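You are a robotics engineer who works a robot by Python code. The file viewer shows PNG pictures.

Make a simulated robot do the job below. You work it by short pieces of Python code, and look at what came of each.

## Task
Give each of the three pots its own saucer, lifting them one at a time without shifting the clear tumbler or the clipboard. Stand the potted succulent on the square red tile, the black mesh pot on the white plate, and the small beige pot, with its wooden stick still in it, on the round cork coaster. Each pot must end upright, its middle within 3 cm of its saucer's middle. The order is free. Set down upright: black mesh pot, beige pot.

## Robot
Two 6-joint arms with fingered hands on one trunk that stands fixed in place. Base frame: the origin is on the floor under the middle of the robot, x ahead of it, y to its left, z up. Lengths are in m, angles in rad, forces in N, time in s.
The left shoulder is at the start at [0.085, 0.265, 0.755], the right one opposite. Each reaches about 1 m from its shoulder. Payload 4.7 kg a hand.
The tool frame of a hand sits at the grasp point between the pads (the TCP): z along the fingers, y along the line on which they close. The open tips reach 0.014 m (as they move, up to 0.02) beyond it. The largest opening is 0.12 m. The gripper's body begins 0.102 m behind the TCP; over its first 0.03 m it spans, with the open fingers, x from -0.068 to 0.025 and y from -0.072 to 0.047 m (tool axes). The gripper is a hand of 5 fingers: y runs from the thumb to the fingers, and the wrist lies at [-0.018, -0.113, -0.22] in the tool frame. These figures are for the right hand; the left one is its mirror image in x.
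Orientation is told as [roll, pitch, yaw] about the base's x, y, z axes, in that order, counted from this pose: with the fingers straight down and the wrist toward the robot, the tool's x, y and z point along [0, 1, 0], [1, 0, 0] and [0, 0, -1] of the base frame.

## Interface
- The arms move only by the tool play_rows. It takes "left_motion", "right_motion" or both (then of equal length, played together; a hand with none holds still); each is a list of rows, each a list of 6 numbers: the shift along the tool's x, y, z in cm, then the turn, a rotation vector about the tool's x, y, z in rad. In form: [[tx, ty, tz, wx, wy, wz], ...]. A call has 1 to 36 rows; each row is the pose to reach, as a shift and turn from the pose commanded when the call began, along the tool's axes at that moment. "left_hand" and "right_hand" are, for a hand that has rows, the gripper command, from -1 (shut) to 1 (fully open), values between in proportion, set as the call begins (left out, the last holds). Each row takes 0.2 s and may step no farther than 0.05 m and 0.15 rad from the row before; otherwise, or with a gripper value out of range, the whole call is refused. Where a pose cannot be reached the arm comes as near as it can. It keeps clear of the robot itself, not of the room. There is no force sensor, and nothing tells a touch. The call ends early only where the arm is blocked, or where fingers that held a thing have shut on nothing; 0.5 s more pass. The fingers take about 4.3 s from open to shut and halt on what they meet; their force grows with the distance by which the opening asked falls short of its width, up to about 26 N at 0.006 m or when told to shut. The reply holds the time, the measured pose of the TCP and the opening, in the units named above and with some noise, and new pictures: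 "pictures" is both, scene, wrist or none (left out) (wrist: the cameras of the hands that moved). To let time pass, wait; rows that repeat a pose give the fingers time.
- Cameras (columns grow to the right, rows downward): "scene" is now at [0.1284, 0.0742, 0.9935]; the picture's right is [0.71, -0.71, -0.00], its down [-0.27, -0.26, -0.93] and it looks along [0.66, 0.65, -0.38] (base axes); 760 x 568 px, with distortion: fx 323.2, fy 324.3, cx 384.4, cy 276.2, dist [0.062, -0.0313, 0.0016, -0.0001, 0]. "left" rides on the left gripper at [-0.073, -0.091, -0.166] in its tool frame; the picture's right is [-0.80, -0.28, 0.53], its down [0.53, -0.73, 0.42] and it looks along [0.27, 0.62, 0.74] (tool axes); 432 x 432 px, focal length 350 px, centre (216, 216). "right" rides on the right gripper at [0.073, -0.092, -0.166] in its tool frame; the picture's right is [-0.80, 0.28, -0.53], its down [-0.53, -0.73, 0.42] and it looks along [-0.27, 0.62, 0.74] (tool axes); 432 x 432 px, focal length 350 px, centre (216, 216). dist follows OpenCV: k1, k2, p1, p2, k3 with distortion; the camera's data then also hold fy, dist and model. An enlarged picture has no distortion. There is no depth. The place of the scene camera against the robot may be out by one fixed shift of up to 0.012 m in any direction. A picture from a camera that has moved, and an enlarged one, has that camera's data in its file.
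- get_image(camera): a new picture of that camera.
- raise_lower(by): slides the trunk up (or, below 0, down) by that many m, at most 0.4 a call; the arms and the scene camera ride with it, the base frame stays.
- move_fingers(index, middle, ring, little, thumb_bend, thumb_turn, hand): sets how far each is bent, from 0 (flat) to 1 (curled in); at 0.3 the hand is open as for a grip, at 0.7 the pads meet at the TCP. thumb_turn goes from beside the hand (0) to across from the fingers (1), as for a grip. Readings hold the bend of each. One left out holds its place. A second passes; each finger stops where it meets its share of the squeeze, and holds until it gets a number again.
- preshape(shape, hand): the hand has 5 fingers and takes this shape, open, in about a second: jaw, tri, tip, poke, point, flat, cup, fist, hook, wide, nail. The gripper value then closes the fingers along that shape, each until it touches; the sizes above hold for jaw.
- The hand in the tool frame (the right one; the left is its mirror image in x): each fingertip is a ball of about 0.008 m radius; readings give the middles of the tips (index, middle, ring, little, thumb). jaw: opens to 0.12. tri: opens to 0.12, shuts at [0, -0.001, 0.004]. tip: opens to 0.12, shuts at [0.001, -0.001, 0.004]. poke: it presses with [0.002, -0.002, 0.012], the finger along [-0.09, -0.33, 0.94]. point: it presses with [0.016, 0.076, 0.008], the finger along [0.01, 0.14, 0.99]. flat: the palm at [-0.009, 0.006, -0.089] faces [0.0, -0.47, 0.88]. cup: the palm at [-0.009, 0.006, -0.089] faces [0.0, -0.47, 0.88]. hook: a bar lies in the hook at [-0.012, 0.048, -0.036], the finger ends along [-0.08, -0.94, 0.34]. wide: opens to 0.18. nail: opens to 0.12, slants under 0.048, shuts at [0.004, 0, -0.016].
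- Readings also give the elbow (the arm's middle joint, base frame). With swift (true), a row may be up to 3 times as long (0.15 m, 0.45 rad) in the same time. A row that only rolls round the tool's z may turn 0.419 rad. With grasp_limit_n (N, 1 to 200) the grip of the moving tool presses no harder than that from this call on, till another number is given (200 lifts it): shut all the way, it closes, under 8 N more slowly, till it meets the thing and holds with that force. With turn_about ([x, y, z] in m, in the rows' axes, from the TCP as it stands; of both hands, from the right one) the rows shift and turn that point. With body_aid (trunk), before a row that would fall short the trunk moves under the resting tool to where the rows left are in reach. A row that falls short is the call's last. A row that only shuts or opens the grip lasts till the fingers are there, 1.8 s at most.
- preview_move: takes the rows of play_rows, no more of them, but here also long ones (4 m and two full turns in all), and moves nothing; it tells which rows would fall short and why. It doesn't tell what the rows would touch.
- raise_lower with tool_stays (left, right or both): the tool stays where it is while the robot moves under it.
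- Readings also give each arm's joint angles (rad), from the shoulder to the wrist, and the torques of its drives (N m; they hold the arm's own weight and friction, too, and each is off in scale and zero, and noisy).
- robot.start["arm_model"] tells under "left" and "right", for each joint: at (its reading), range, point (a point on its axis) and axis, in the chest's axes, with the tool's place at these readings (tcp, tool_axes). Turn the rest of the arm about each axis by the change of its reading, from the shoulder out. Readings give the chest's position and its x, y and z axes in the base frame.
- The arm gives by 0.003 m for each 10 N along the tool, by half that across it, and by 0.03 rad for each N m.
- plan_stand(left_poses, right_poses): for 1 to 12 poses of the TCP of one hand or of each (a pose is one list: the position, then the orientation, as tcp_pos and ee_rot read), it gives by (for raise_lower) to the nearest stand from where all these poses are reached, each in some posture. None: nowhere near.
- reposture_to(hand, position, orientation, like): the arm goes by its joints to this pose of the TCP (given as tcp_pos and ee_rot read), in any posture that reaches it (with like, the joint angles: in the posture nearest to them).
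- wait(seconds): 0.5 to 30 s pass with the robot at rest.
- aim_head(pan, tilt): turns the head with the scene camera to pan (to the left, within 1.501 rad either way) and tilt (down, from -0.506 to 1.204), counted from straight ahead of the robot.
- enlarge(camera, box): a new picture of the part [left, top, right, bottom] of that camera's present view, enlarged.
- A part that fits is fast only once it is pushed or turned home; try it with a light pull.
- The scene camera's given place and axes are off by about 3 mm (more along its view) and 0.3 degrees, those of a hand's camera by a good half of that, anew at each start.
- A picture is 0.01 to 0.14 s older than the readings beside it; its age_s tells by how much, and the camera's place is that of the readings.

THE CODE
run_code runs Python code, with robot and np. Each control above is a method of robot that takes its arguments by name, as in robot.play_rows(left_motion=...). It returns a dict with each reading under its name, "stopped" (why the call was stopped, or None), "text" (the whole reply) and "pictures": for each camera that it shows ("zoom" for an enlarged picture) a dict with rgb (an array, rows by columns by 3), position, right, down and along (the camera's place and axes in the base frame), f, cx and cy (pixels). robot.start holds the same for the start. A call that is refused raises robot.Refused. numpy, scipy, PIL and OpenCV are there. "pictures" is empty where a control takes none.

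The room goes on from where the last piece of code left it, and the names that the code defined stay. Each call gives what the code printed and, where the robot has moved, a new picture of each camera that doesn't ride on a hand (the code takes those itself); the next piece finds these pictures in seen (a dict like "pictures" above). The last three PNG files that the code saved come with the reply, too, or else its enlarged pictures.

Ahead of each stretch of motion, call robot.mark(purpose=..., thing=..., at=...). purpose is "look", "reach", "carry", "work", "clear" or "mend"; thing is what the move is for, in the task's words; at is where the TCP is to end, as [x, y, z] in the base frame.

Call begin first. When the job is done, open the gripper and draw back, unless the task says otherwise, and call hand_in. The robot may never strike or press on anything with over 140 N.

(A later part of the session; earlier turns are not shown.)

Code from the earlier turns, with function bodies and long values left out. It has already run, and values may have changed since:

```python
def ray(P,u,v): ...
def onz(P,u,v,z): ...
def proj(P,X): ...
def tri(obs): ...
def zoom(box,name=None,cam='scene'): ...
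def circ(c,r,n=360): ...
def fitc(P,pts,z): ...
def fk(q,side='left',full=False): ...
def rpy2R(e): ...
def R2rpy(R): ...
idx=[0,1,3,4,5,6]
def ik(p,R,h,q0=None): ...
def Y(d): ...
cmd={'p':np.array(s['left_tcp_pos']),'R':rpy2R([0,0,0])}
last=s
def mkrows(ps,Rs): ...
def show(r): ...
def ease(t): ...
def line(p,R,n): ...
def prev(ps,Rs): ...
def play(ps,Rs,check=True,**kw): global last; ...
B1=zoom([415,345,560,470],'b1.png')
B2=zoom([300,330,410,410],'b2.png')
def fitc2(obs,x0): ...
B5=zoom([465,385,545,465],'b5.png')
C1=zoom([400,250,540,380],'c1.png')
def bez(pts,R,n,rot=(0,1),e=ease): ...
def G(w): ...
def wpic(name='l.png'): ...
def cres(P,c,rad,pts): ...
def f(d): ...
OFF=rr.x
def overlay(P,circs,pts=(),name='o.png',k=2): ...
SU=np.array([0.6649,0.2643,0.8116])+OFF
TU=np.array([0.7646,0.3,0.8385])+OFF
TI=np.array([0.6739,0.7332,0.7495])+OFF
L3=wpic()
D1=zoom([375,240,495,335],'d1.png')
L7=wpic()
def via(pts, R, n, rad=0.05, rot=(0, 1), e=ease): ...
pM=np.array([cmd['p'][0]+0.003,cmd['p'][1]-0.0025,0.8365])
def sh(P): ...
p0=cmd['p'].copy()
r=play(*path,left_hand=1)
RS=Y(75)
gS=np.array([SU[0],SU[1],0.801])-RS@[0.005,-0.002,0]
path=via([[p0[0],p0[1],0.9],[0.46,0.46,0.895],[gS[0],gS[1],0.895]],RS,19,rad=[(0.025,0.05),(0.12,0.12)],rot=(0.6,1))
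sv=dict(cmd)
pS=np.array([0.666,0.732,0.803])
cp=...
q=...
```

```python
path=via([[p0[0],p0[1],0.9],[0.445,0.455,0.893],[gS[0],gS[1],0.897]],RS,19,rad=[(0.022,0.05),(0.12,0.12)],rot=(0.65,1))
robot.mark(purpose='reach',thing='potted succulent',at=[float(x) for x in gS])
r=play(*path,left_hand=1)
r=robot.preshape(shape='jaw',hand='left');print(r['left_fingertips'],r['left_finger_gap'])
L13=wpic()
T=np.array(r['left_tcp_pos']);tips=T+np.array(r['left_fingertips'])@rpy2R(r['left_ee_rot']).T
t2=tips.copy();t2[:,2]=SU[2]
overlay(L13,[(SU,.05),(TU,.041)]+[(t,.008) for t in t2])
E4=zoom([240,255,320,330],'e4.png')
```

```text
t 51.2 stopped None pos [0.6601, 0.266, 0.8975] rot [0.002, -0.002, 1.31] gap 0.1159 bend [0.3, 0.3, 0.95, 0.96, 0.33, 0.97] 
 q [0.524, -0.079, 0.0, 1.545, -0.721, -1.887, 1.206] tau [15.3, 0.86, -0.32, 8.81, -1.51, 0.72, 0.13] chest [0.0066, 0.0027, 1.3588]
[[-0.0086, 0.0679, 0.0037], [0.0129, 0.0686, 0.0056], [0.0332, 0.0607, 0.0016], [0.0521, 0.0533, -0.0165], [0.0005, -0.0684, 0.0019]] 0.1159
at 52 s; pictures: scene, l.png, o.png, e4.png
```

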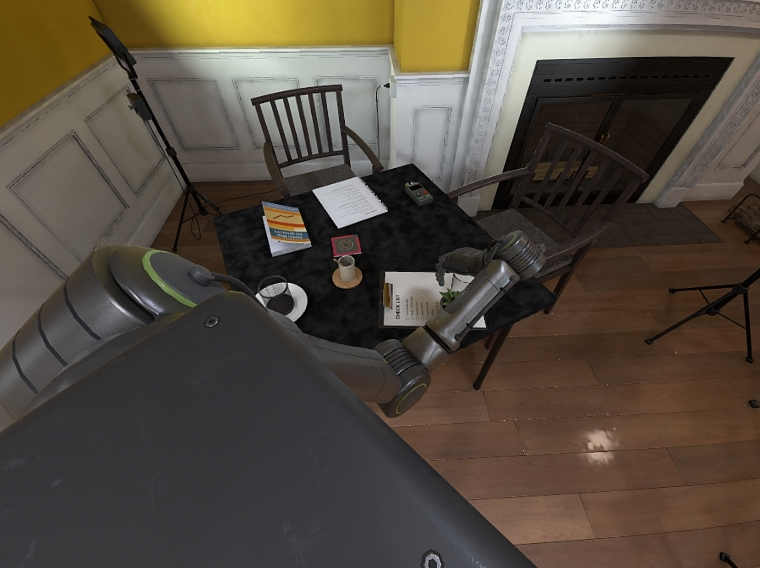

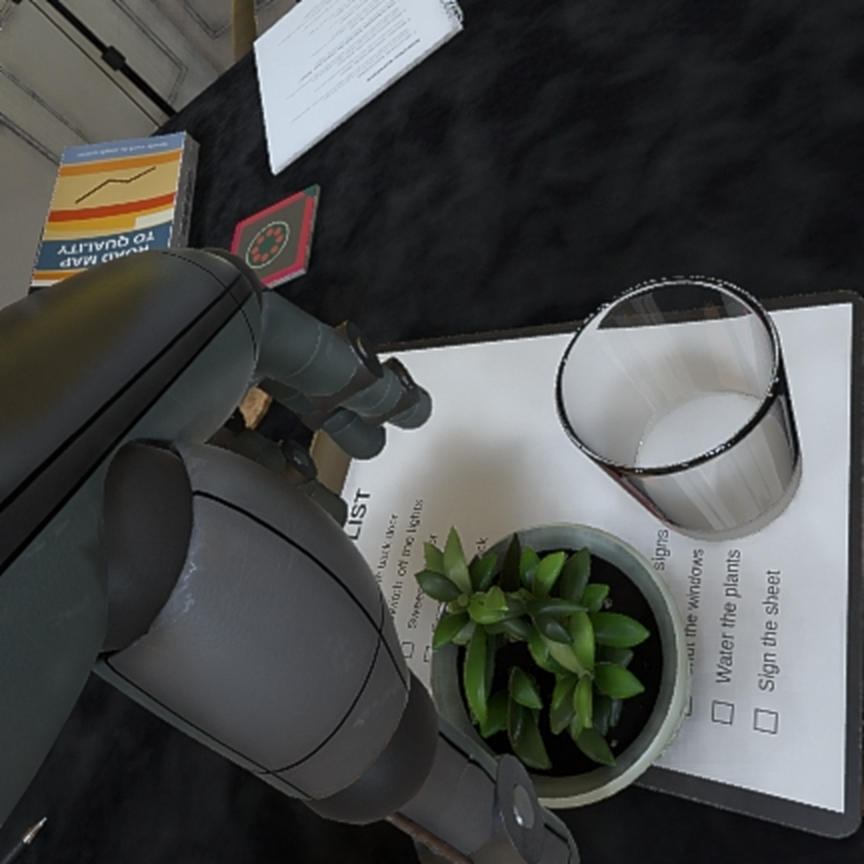

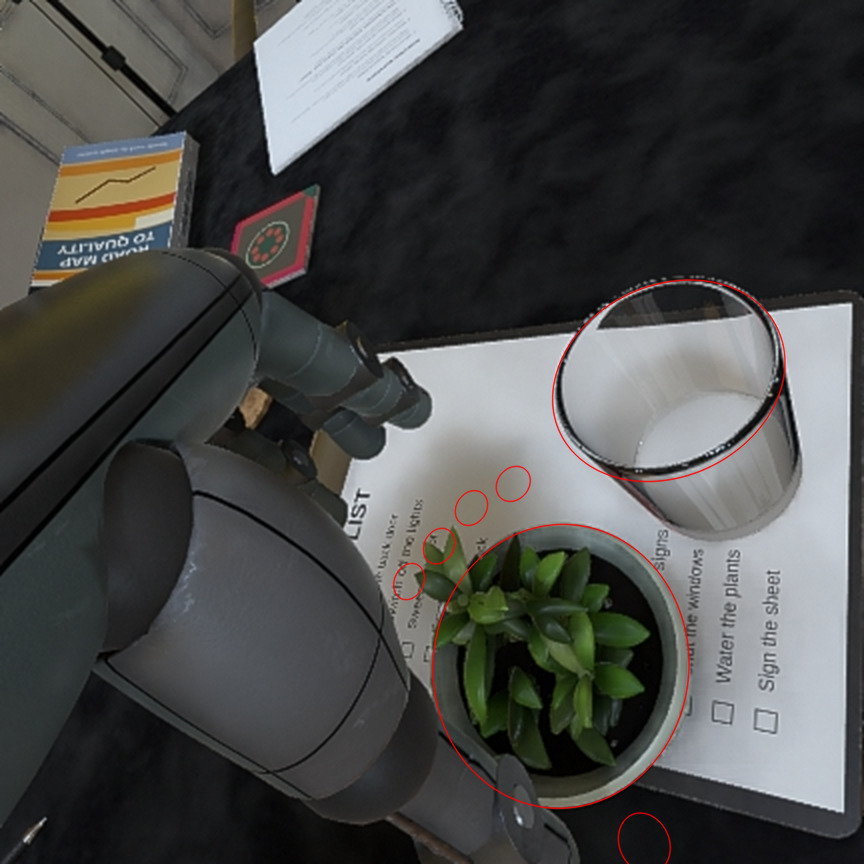

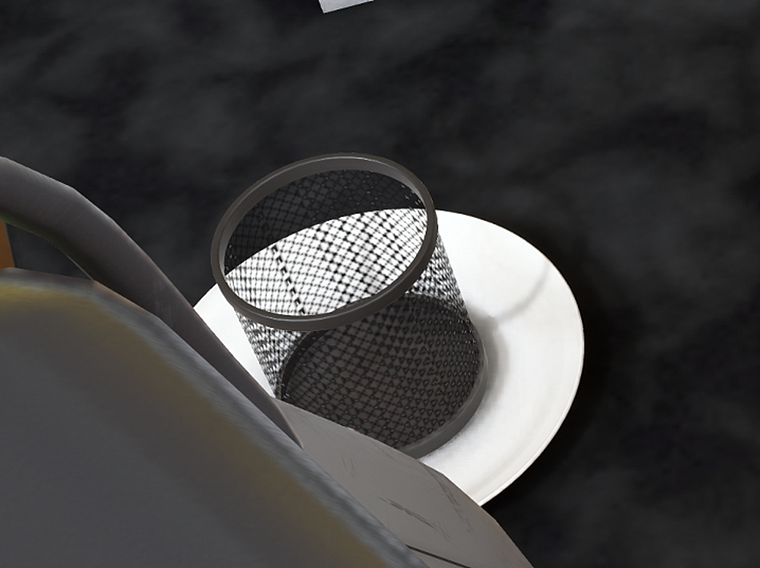

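```python
gS=gS+np.array([-0.0008,0,0])
robot.mark(purpose='reach',thing='potted succulent',at=[float(x) for x in gS])
r=play(*line(gS,RS,8))
print(r['left_fingertips'])
L14=wpic()
overlay(L14,[(SU,.05),(TU,.041)])
```

```text
t 54.3 stopped None pos [0.658, 0.2657, 0.8025] rot [0.001, -0.002, 1.31] gap 0.1159 bend [0.3, 0.3, 0.3, 0.3, 0.33, 0.97] 
 q [0.463, -0.087, 0.0, 1.337, -0.7, -1.672, 1.365] tau [15.2, 0.43, -0.29, 8.58, -1.84, 0.48, 0.15] chest [0.0065, 0.0028, 1.3588]
[[-0.0086, 0.0679, 0.0037], [0.0129, 0.0686, 0.0056], [0.033, 0.0698, -0.0003], [0.0507, 0.0668, -0.0216], [0.0005, -0.0684, 0.0019]]
at 54 s; pictures: scene, l.png, o.png
```

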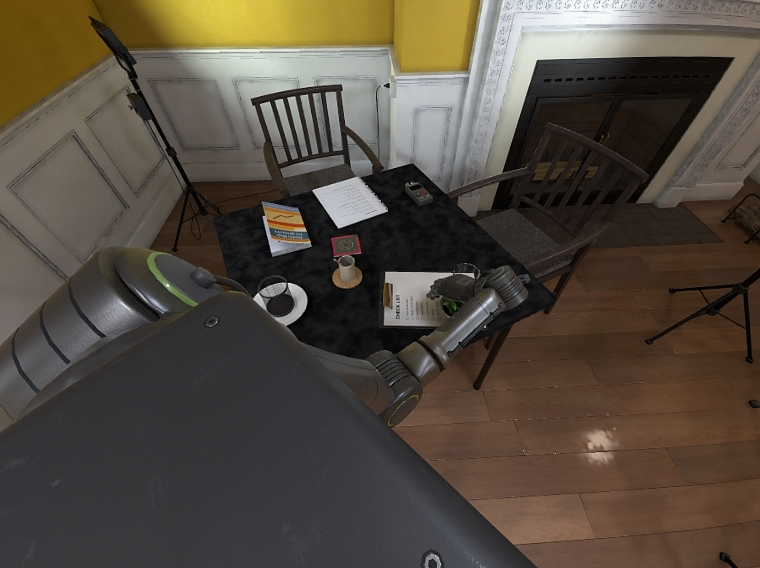

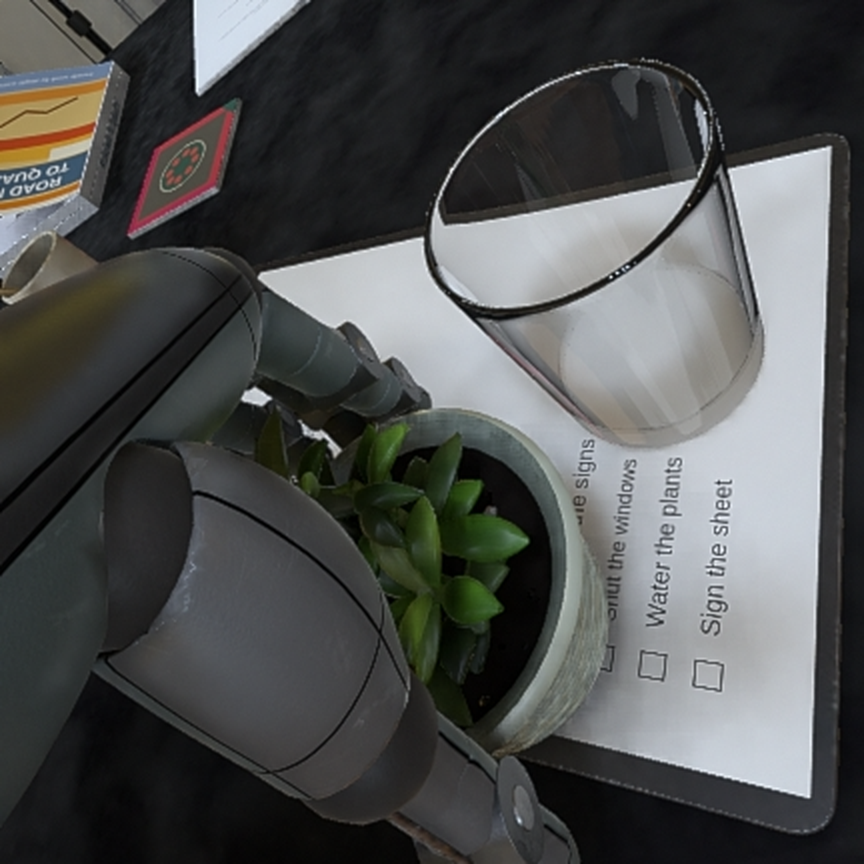

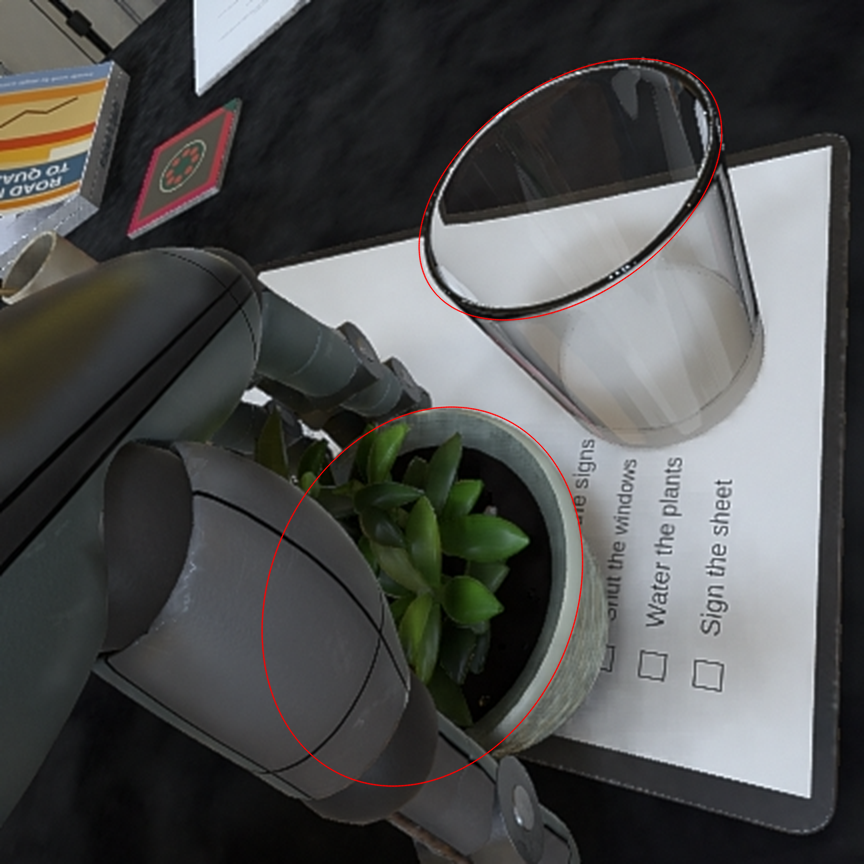

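```python
robot.mark(purpose='reach',thing='potted succulent',at=[float(x) for x in gS])
r=play([cmd['p']],[cmd['R']],left_hand=G(0.072),grasp_limit_n=20)
print(r['left_fingertips']);gSr=np.array(r['left_tcp_pos'])
L15=wpic()
overlay(L15,[(SU,.05),(TU,.041)])
```

```text
t 55.9 stopped None pos [0.6581, 0.2658, 0.8027] rot [0.001, -0.002, 1.31] gap 0.0786 bend [0.42, 0.43, 0.46, 0.46, 0.45, 0.99] 
 q [0.463, -0.087, 0.0, 1.337, -0.7, -1.672, 1.365] tau [15.11, 0.56, -0.53, 8.58, -1.94, 0.48, 0.21] chest [0.0065, 0.0029, 1.3588]
[[-0.0078, 0.0509, 0.0043], [0.0129, 0.0494, 0.0061], [0.0328, 0.0456, 0.0001], [0.0498, 0.044, -0.0131], [0.0002, -0.0459, 0.0025]]
at 56 s; pictures: scene, l.png, o.png
```

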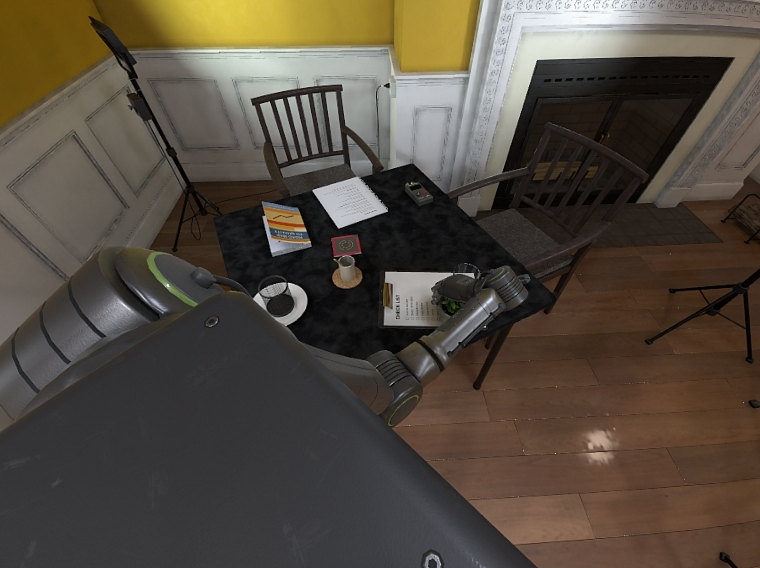

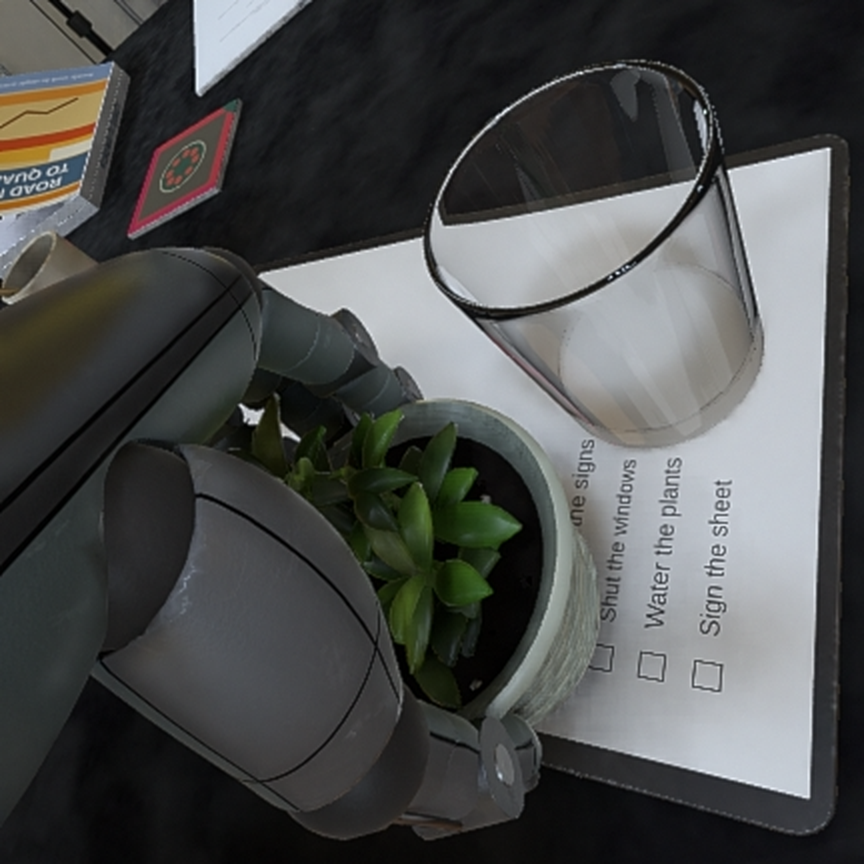

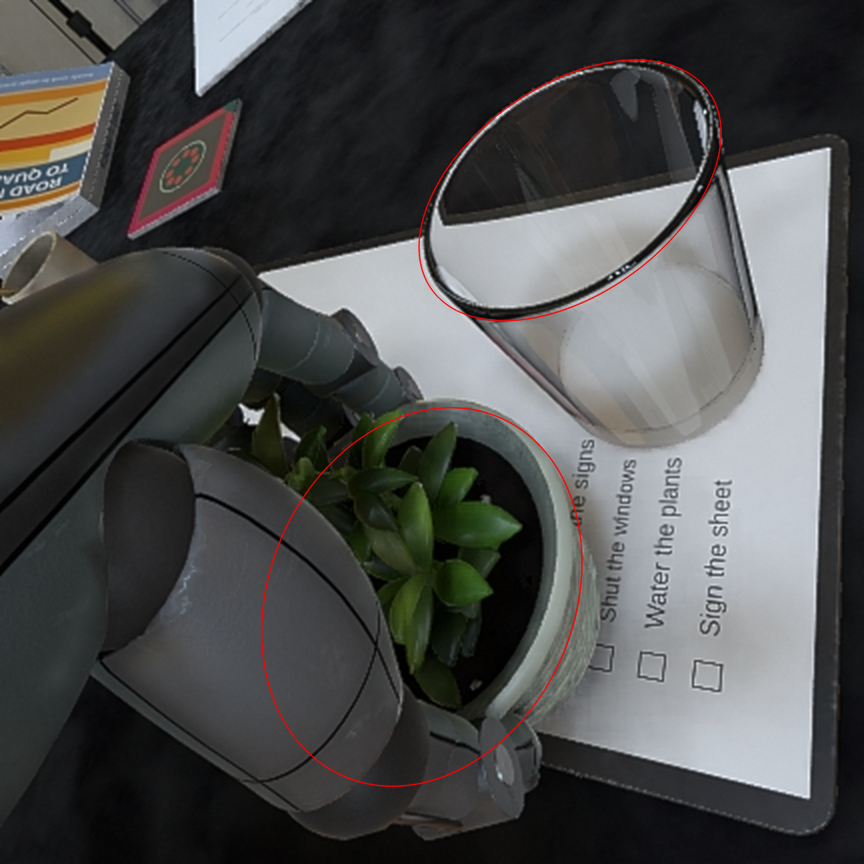

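```python
pS=np.array([0.666,0.73,0.803])
robot.mark(purpose='carry',thing='potted succulent',at=[float(x) for x in pS])
r=play(*line(cmd['p']+[-0.005,0,0.055],RS,6))
print(r['left_fingertips'])
L16=wpic()
```

```text
t 57.6 stopped None pos [0.6536, 0.2648, 0.8589] rot [0.0, -0.003, 1.306] gap 0.0768 bend [0.42, 0.43, 0.46, 0.47, 0.46, 0.99] 
 q [0.476, -0.093, 0.0, 1.491, -0.721, -1.801, 1.26] tau [15.65, 1.1, -0.2, 9.62, -2.17, 0.61, 0.1] chest [0.0069, 0.0029, 1.3588]
[[-0.0078, 0.0509, 0.0043], [0.0129, 0.0494, 0.0061], [0.0329, 0.0462, -0.0004], [0.0498, 0.044, -0.0131], [0.0005, -0.0452, 0.0027]]
at 58 s; pictures: scene, l.png
```

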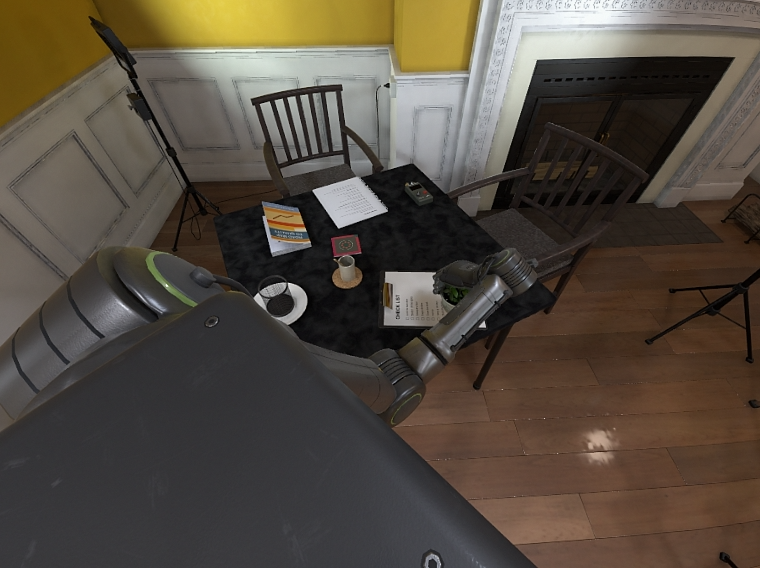

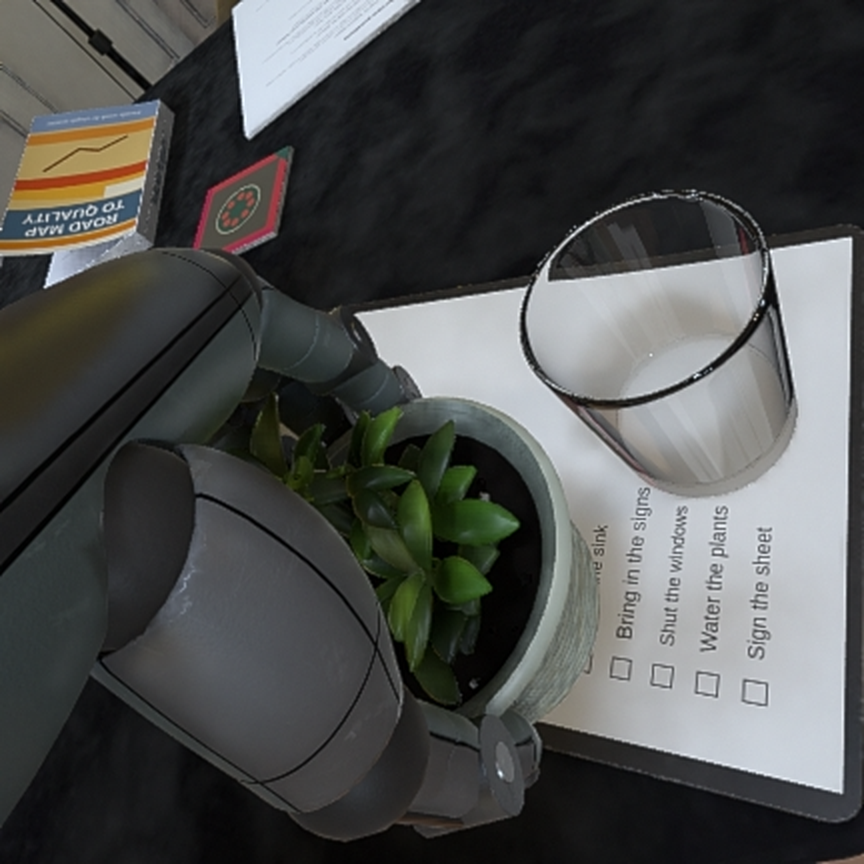

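```python
print(onz(L7,477/2,298/2,TI[2]))
pS=np.array([0.665,0.7255,0.803])
p0=cmd['p'].copy()
cp=via([[p0[0]-0.003,p0[1],0.907],[0.665,0.55,0.91],[pS[0],pS[1],0.905],[pS[0],pS[1],0.82]],Y(65),22,rad=[(0.04,0.06),(0.1,0.08),(0.07,0.06)],rot=(0.1,0.6))
robot.mark(purpose='carry',thing='potted succulent',at=[float(x) for x in pS])
r=play(*cp)
L17=wpic()
T=np.array(r['left_tcp_pos']);c=T+rpy2R(r['left_ee_rot'])@[0.005,0.003,-0.015]
cor=[onz(B2,u,v,0.749)+OFF for u,v in [(289,102),(499,87),(521,211),(294,231)]]
overlay(L17,[(c,.05)],cor+[TI]);print(c,np.mean(cor,0))
E5=zoom([305,205,395,295],'e5.png')
```

```text
[0.6609 0.7317 0.7556]
t 63.3 stopped None pos [0.6644, 0.724, 0.8207] rot [0.002, -0.002, 1.134] gap 0.0768 bend [0.41, 0.43, 0.46, 0.46, 0.46, 0.99] 
 q [0.469, 0.698, 0.0, 0.934, 0.108, -1.124, 1.011] tau [16.28, 23.69, -0.07, 8.1, -1.54, 1.19, 0.11] chest [0.0065, 0.0043, 1.3592]
[0.6612 0.7288 0.8357] [0.6629 0.7338 0.7551]
at 63 s; pictures: scene, l.png, o.png, e5.png
```

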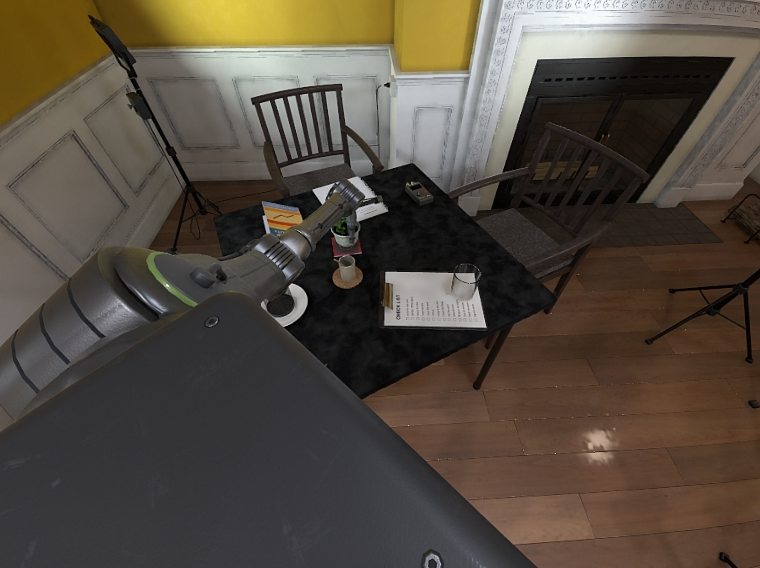

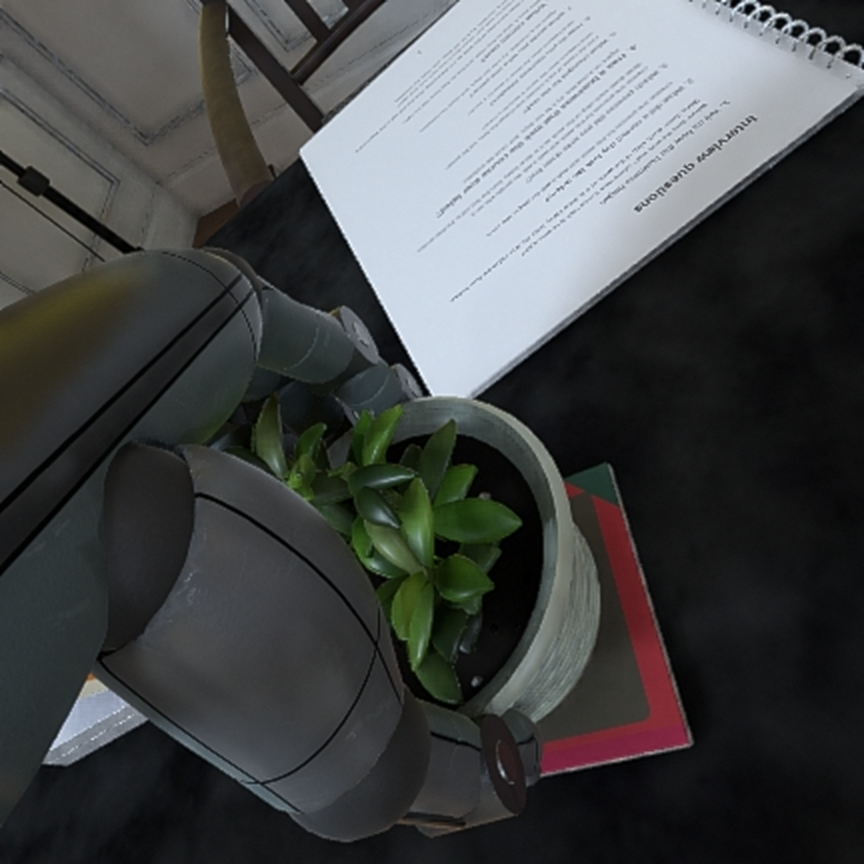

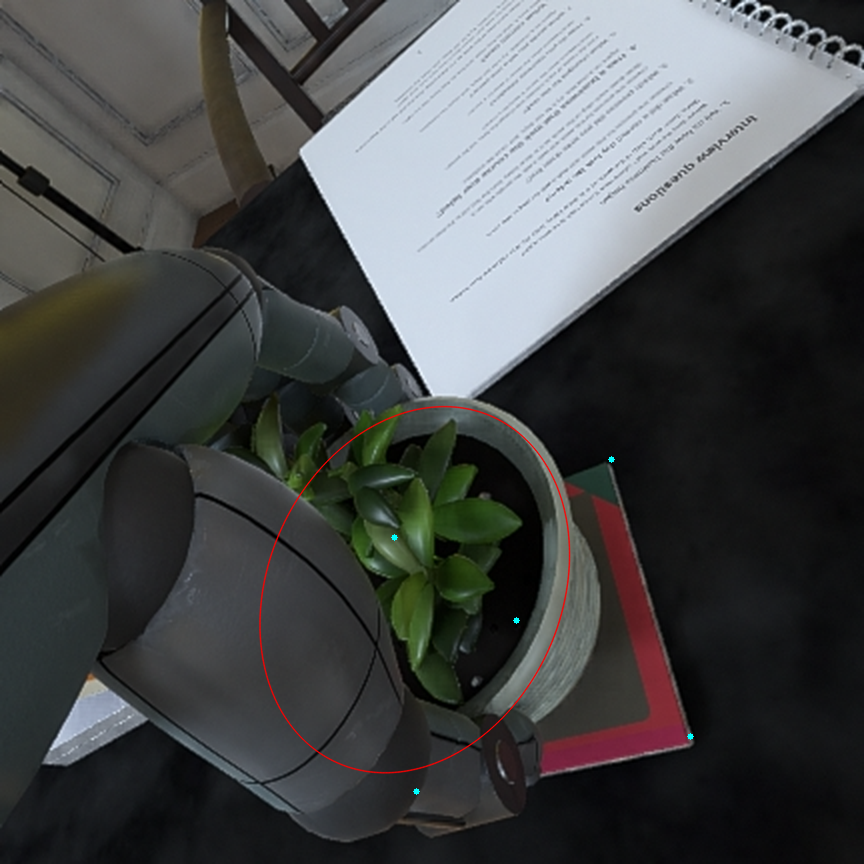

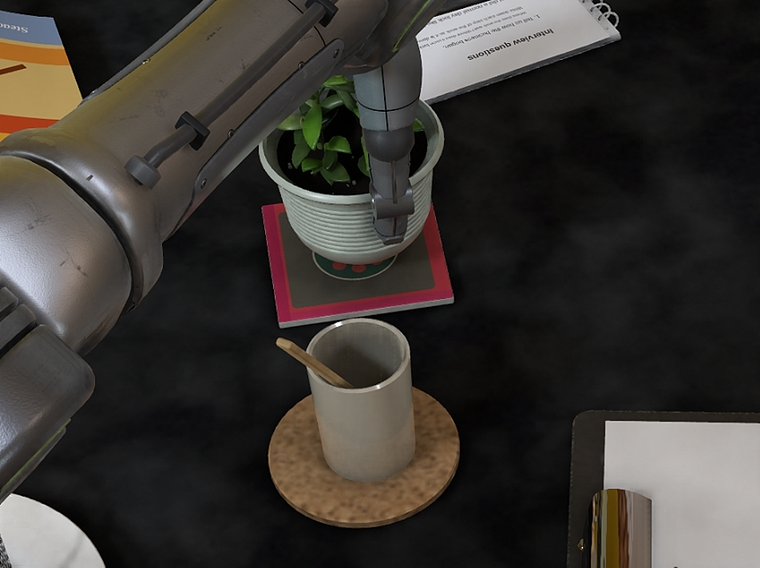

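```python
pS=np.array([0.6645,0.7255,0.8025])
robot.mark(purpose='carry',thing='potted succulent',at=[float(x) for x in pS])
r=play(*line(pS,Y(65),4))
L18=wpic('l6.png')
robot.mark(purpose='clear',thing='potted succulent',at=[float(x) for x in pS])
r=play([cmd['p']],[cmd['R']],left_hand=1)
print(r['left_fingertips'])
L19=wpic()
E6=zoom([305,205,395,295],'e5.png')
```

```text
t 64.5 stopped None pos [0.6637, 0.7249, 0.8049] rot [0.003, 0.0, 1.132] gap 0.0769 bend [0.41, 0.43, 0.46, 0.46, 0.46, 0.99] 
 q [0.478, 0.682, 0.0, 0.876, 0.094, -1.075, 1.012] tau [16.2, 21.58, -0.21, 8.09, -1.65, 1.13, 0.19] chest [0.0065, 0.0042, 1.3592]
t 66.1 stopped None pos [0.6631, 0.7243, 0.8036] rot [0.003, -0.002, 1.132] gap 0.1177 bend [0.3, 0.3, 0.3, 0.33, 0.15, 1.0] 
 q [0.48, 0.681, 0.0, 0.871, 0.091, -1.07, 1.014] tau [14.86, 21.05, -0.69, 7.47, -1.34, 0.9, 0.1] chest [0.0062, 0.0038, 1.3592]
[[-0.0069, 0.0683, 0.0041], [0.0135, 0.0677, 0.0033], [0.0319, 0.0685, 0.0008], [0.0499, 0.0645, -0.0205], [-0.0002, -0.0691, 0.0016]]
at 66 s; pictures: scene, l6.png, l.png, e5.png
```

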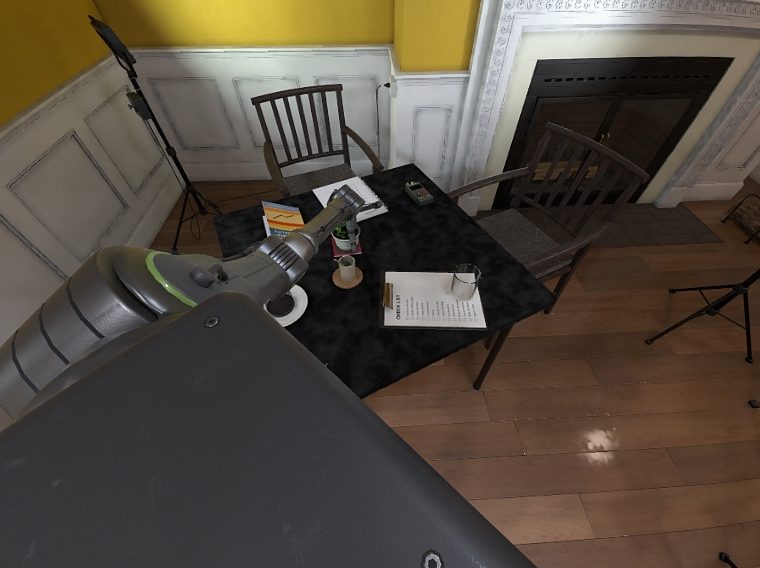

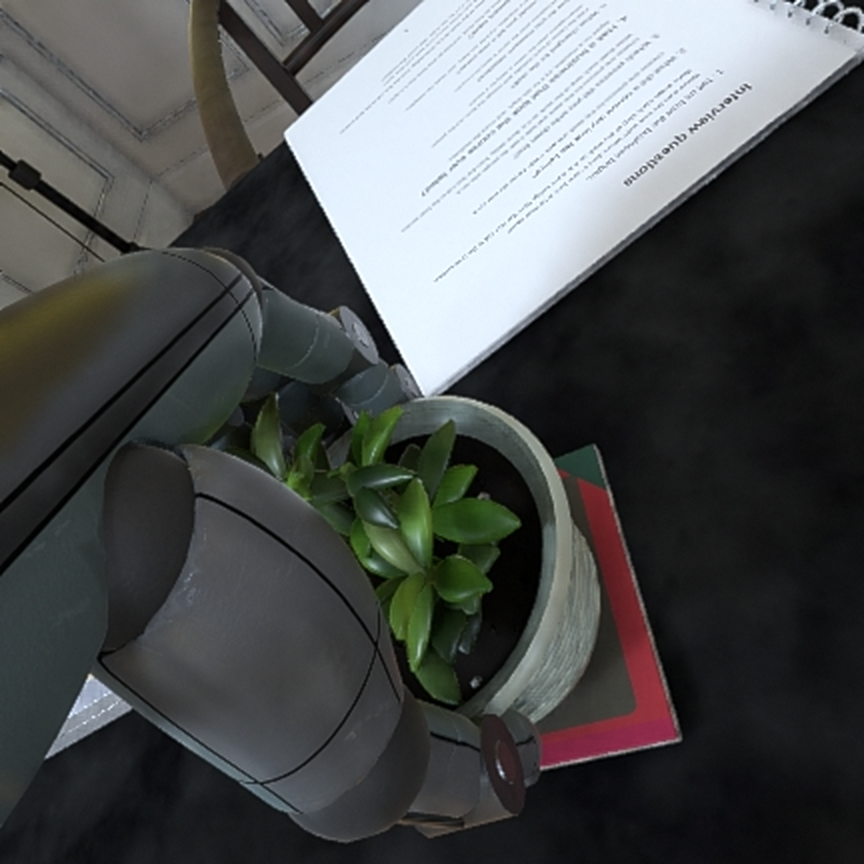

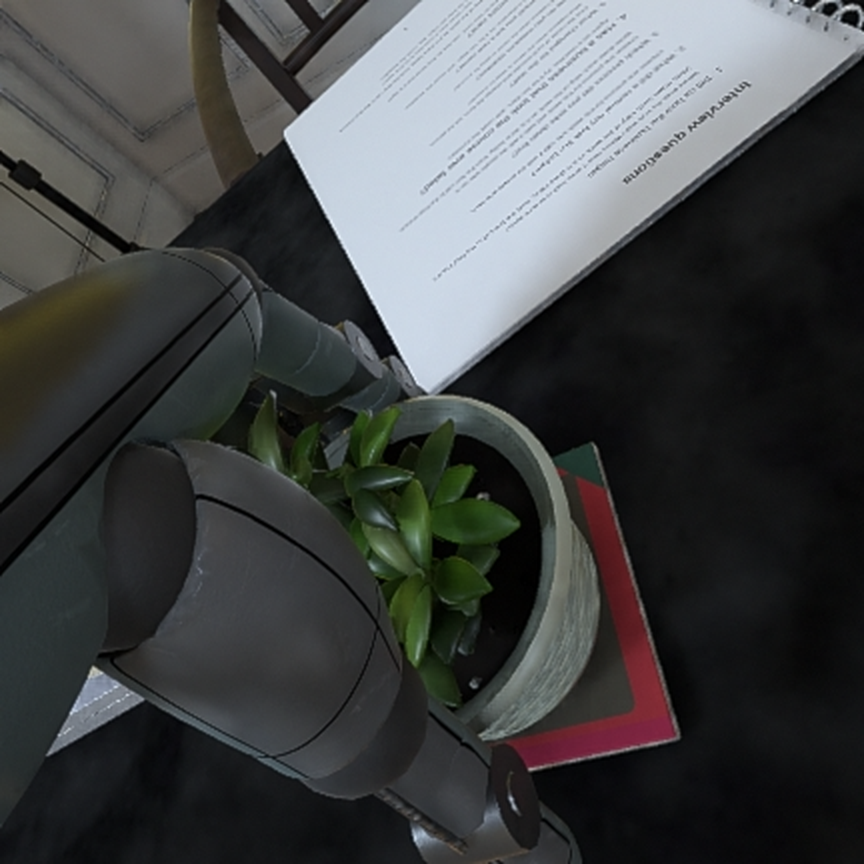

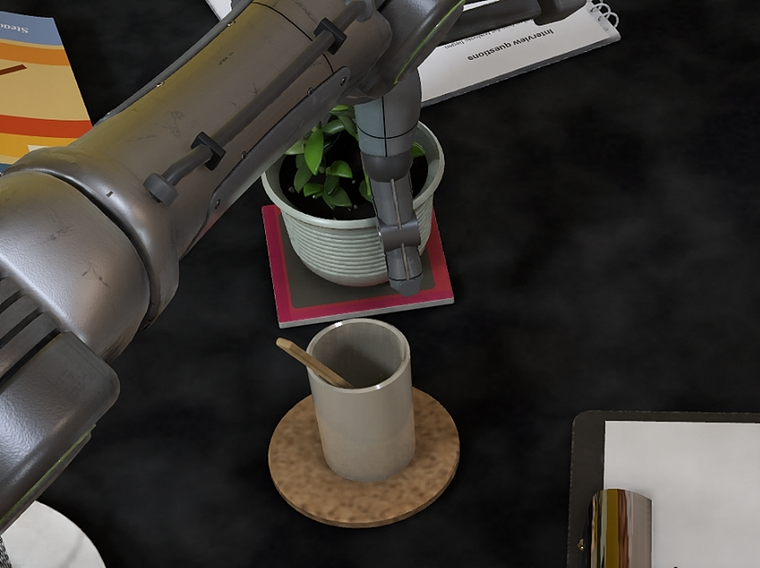

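```python
p0=cmd['p'].copy();yy=cmd['R'][:,1]
end=np.array([0.645,0.42,0.955])
robot.mark(purpose='clear',thing='potted succulent',at=[float(x) for x in end])
path=via([p0+yy*0.006+[0,0,0.014],p0+yy*0.010+[0,0,0.155],end],Y(58),20,rad=[(0.006,0.01),(0.055,0.08)],rot=(0.4,1))
print(np.array(path[0]).round(3))
r=play(*path)
F1=zoom([305,205,395,295],'f1.png');F2=zoom([240,255,320,330],'f2.png');F3=zoom([370,245,500,335],'f3.png')
```

```text
[[0.665 0.727 0.805]
 [0.666 0.73  0.814]
 [0.667 0.731 0.829]
 [0.667 0.732 0.848]
 [0.668 0.732 0.871]
 [0.668 0.733 0.898]
 [0.668 0.729 0.926]
 [0.667 0.707 0.948]
 [0.664 0.676 0.956]
 [0.662 0.642 0.957]
 [0.659 0.609 0.957]
 [0.657 0.577 0.956]
 [0.654 0.545 0.956]
 [0.652 0.516 0.956]
 [0.65  0.489 0.956]
 [0.648 0.466 0.955]
 [0.647 0.447 0.955]
 [0.646 0.432 0.955]
 [0.645 0.423 0.955]
 [0.645 0.42  0.955]]
t 71.1 stopped None pos [0.6448, 0.4204, 0.9557] rot [0.002, 0.0, 1.013] gap 0.1146 bend [0.3, 0.3, 0.3, 0.3, 0.33, 0.97] 
 q [0.442, 0.321, 0.0, 1.81, -0.251, -1.902, 0.935] tau [14.44, 10.36, -0.22, 7.36, -1.28, 1.04, 0.22] chest [0.0066, 0.0025, 1.3591]
at 71 s; pictures: scene, f1.png, f2.png, f3.png
```

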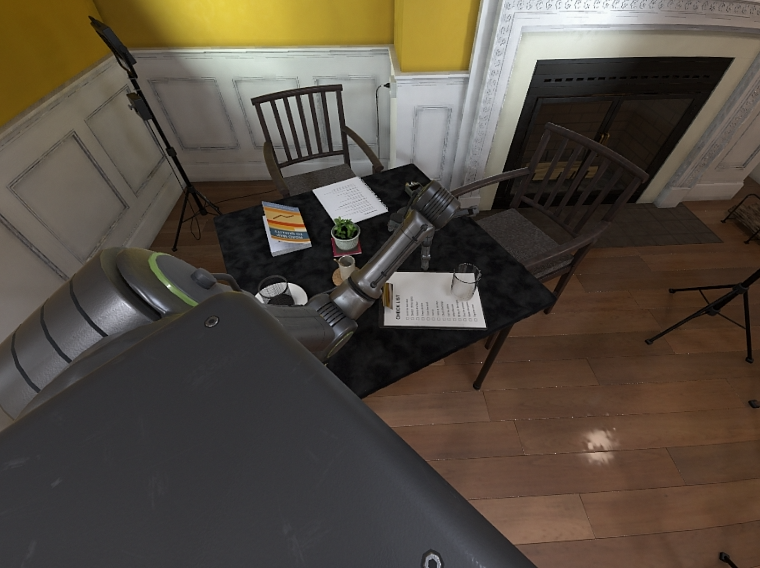

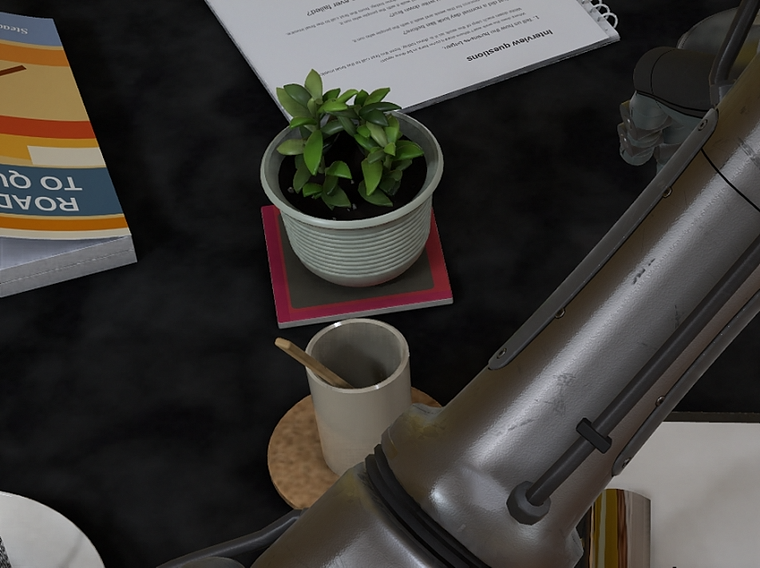

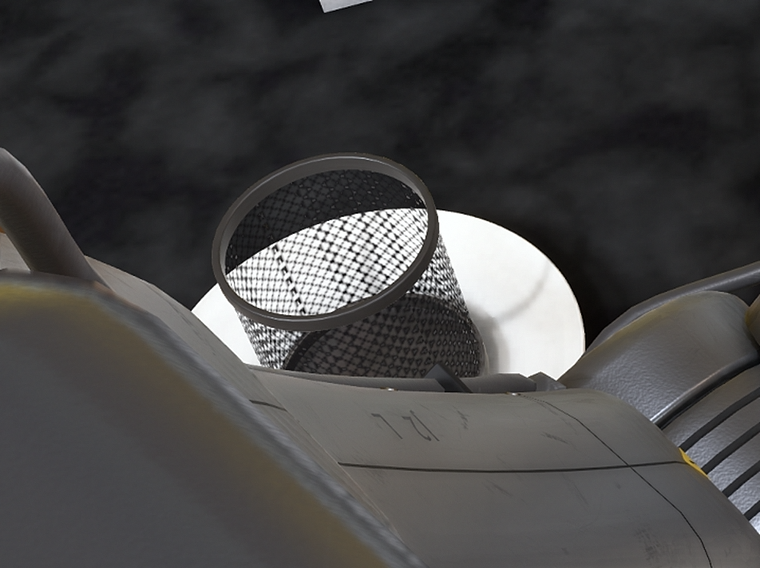

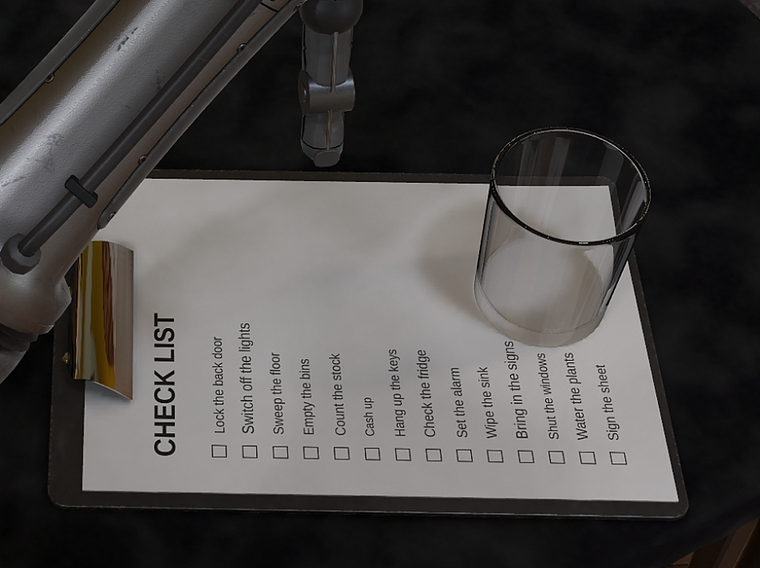

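```python
a=fitc(F1,[(261,170),(443,160),(350,228),(290,212),(415,207),(415,119),(275,137)],0.8136)[0]
t=(onz(F1,262,207,0.749)+onz(F1,453,297,0.749))/2
print('succulent',a,t,np.linalg.norm(a[:2]-t[:2]))
b=fitc(E6,[(307,358),(410,352),(358,319),(360,393)],0.819)[0];c=fitc(E6,[(268,455),(459,447),(362,522),(300,402),(430,396)],0.749)[0]
b2=fitc(F1,[(306,358),(409,352),(357,319),(359,393)],0.819)[0]
print('beige',b,b2,c,np.linalg.norm(b[:2]-c[:2]))
m=fitc(F2,[(212,257),(438,220),(345,153),(260,178),(410,173)],0.847)[0];p=fitc(E4,[(584,345),(440,210),(530,243),(545,450),(485,503),(200,300)],0.7634)[0]
print('mesh',m,p,np.linalg.norm(m[:2]-p[:2]))
print('paper',onz(F3,678,502,0.747),onz(D1,682,519,0.747),onz(B1,654,530,0.747))
print('tumbler',fitc(F3,[(489,180),(652,195),(560,127),(583,246)],0.8385)[0],fitc(C1,[(309,95),(431,108),(362,58),(378,146)],0.8385)[0])
```

```text
succulent [0.6765 0.7263 0.05  ] [0.6735 0.7292 0.749 ] 0.0041883615066291525
beige [0.5736 0.6164 0.0255] [0.5737 0.6165 0.0256] [0.571  0.6186 0.0496] 0.0034191651439178217
mesh [0.3522 0.6827 0.041 ] [0.3488 0.6841 0.0848] 0.0036571007231237748
paper [0.6991 0.1752 0.747 ] [0.6998 0.1766 0.747 ] [0.6993 0.1783 0.747 ]
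tumbler [0.7641 0.2979 0.0405] [0.7646 0.2975 0.0402]
at 71 s; pictures: none, as the robot has not moved
```

Request:
hand_in()

```text
Handed in.
```

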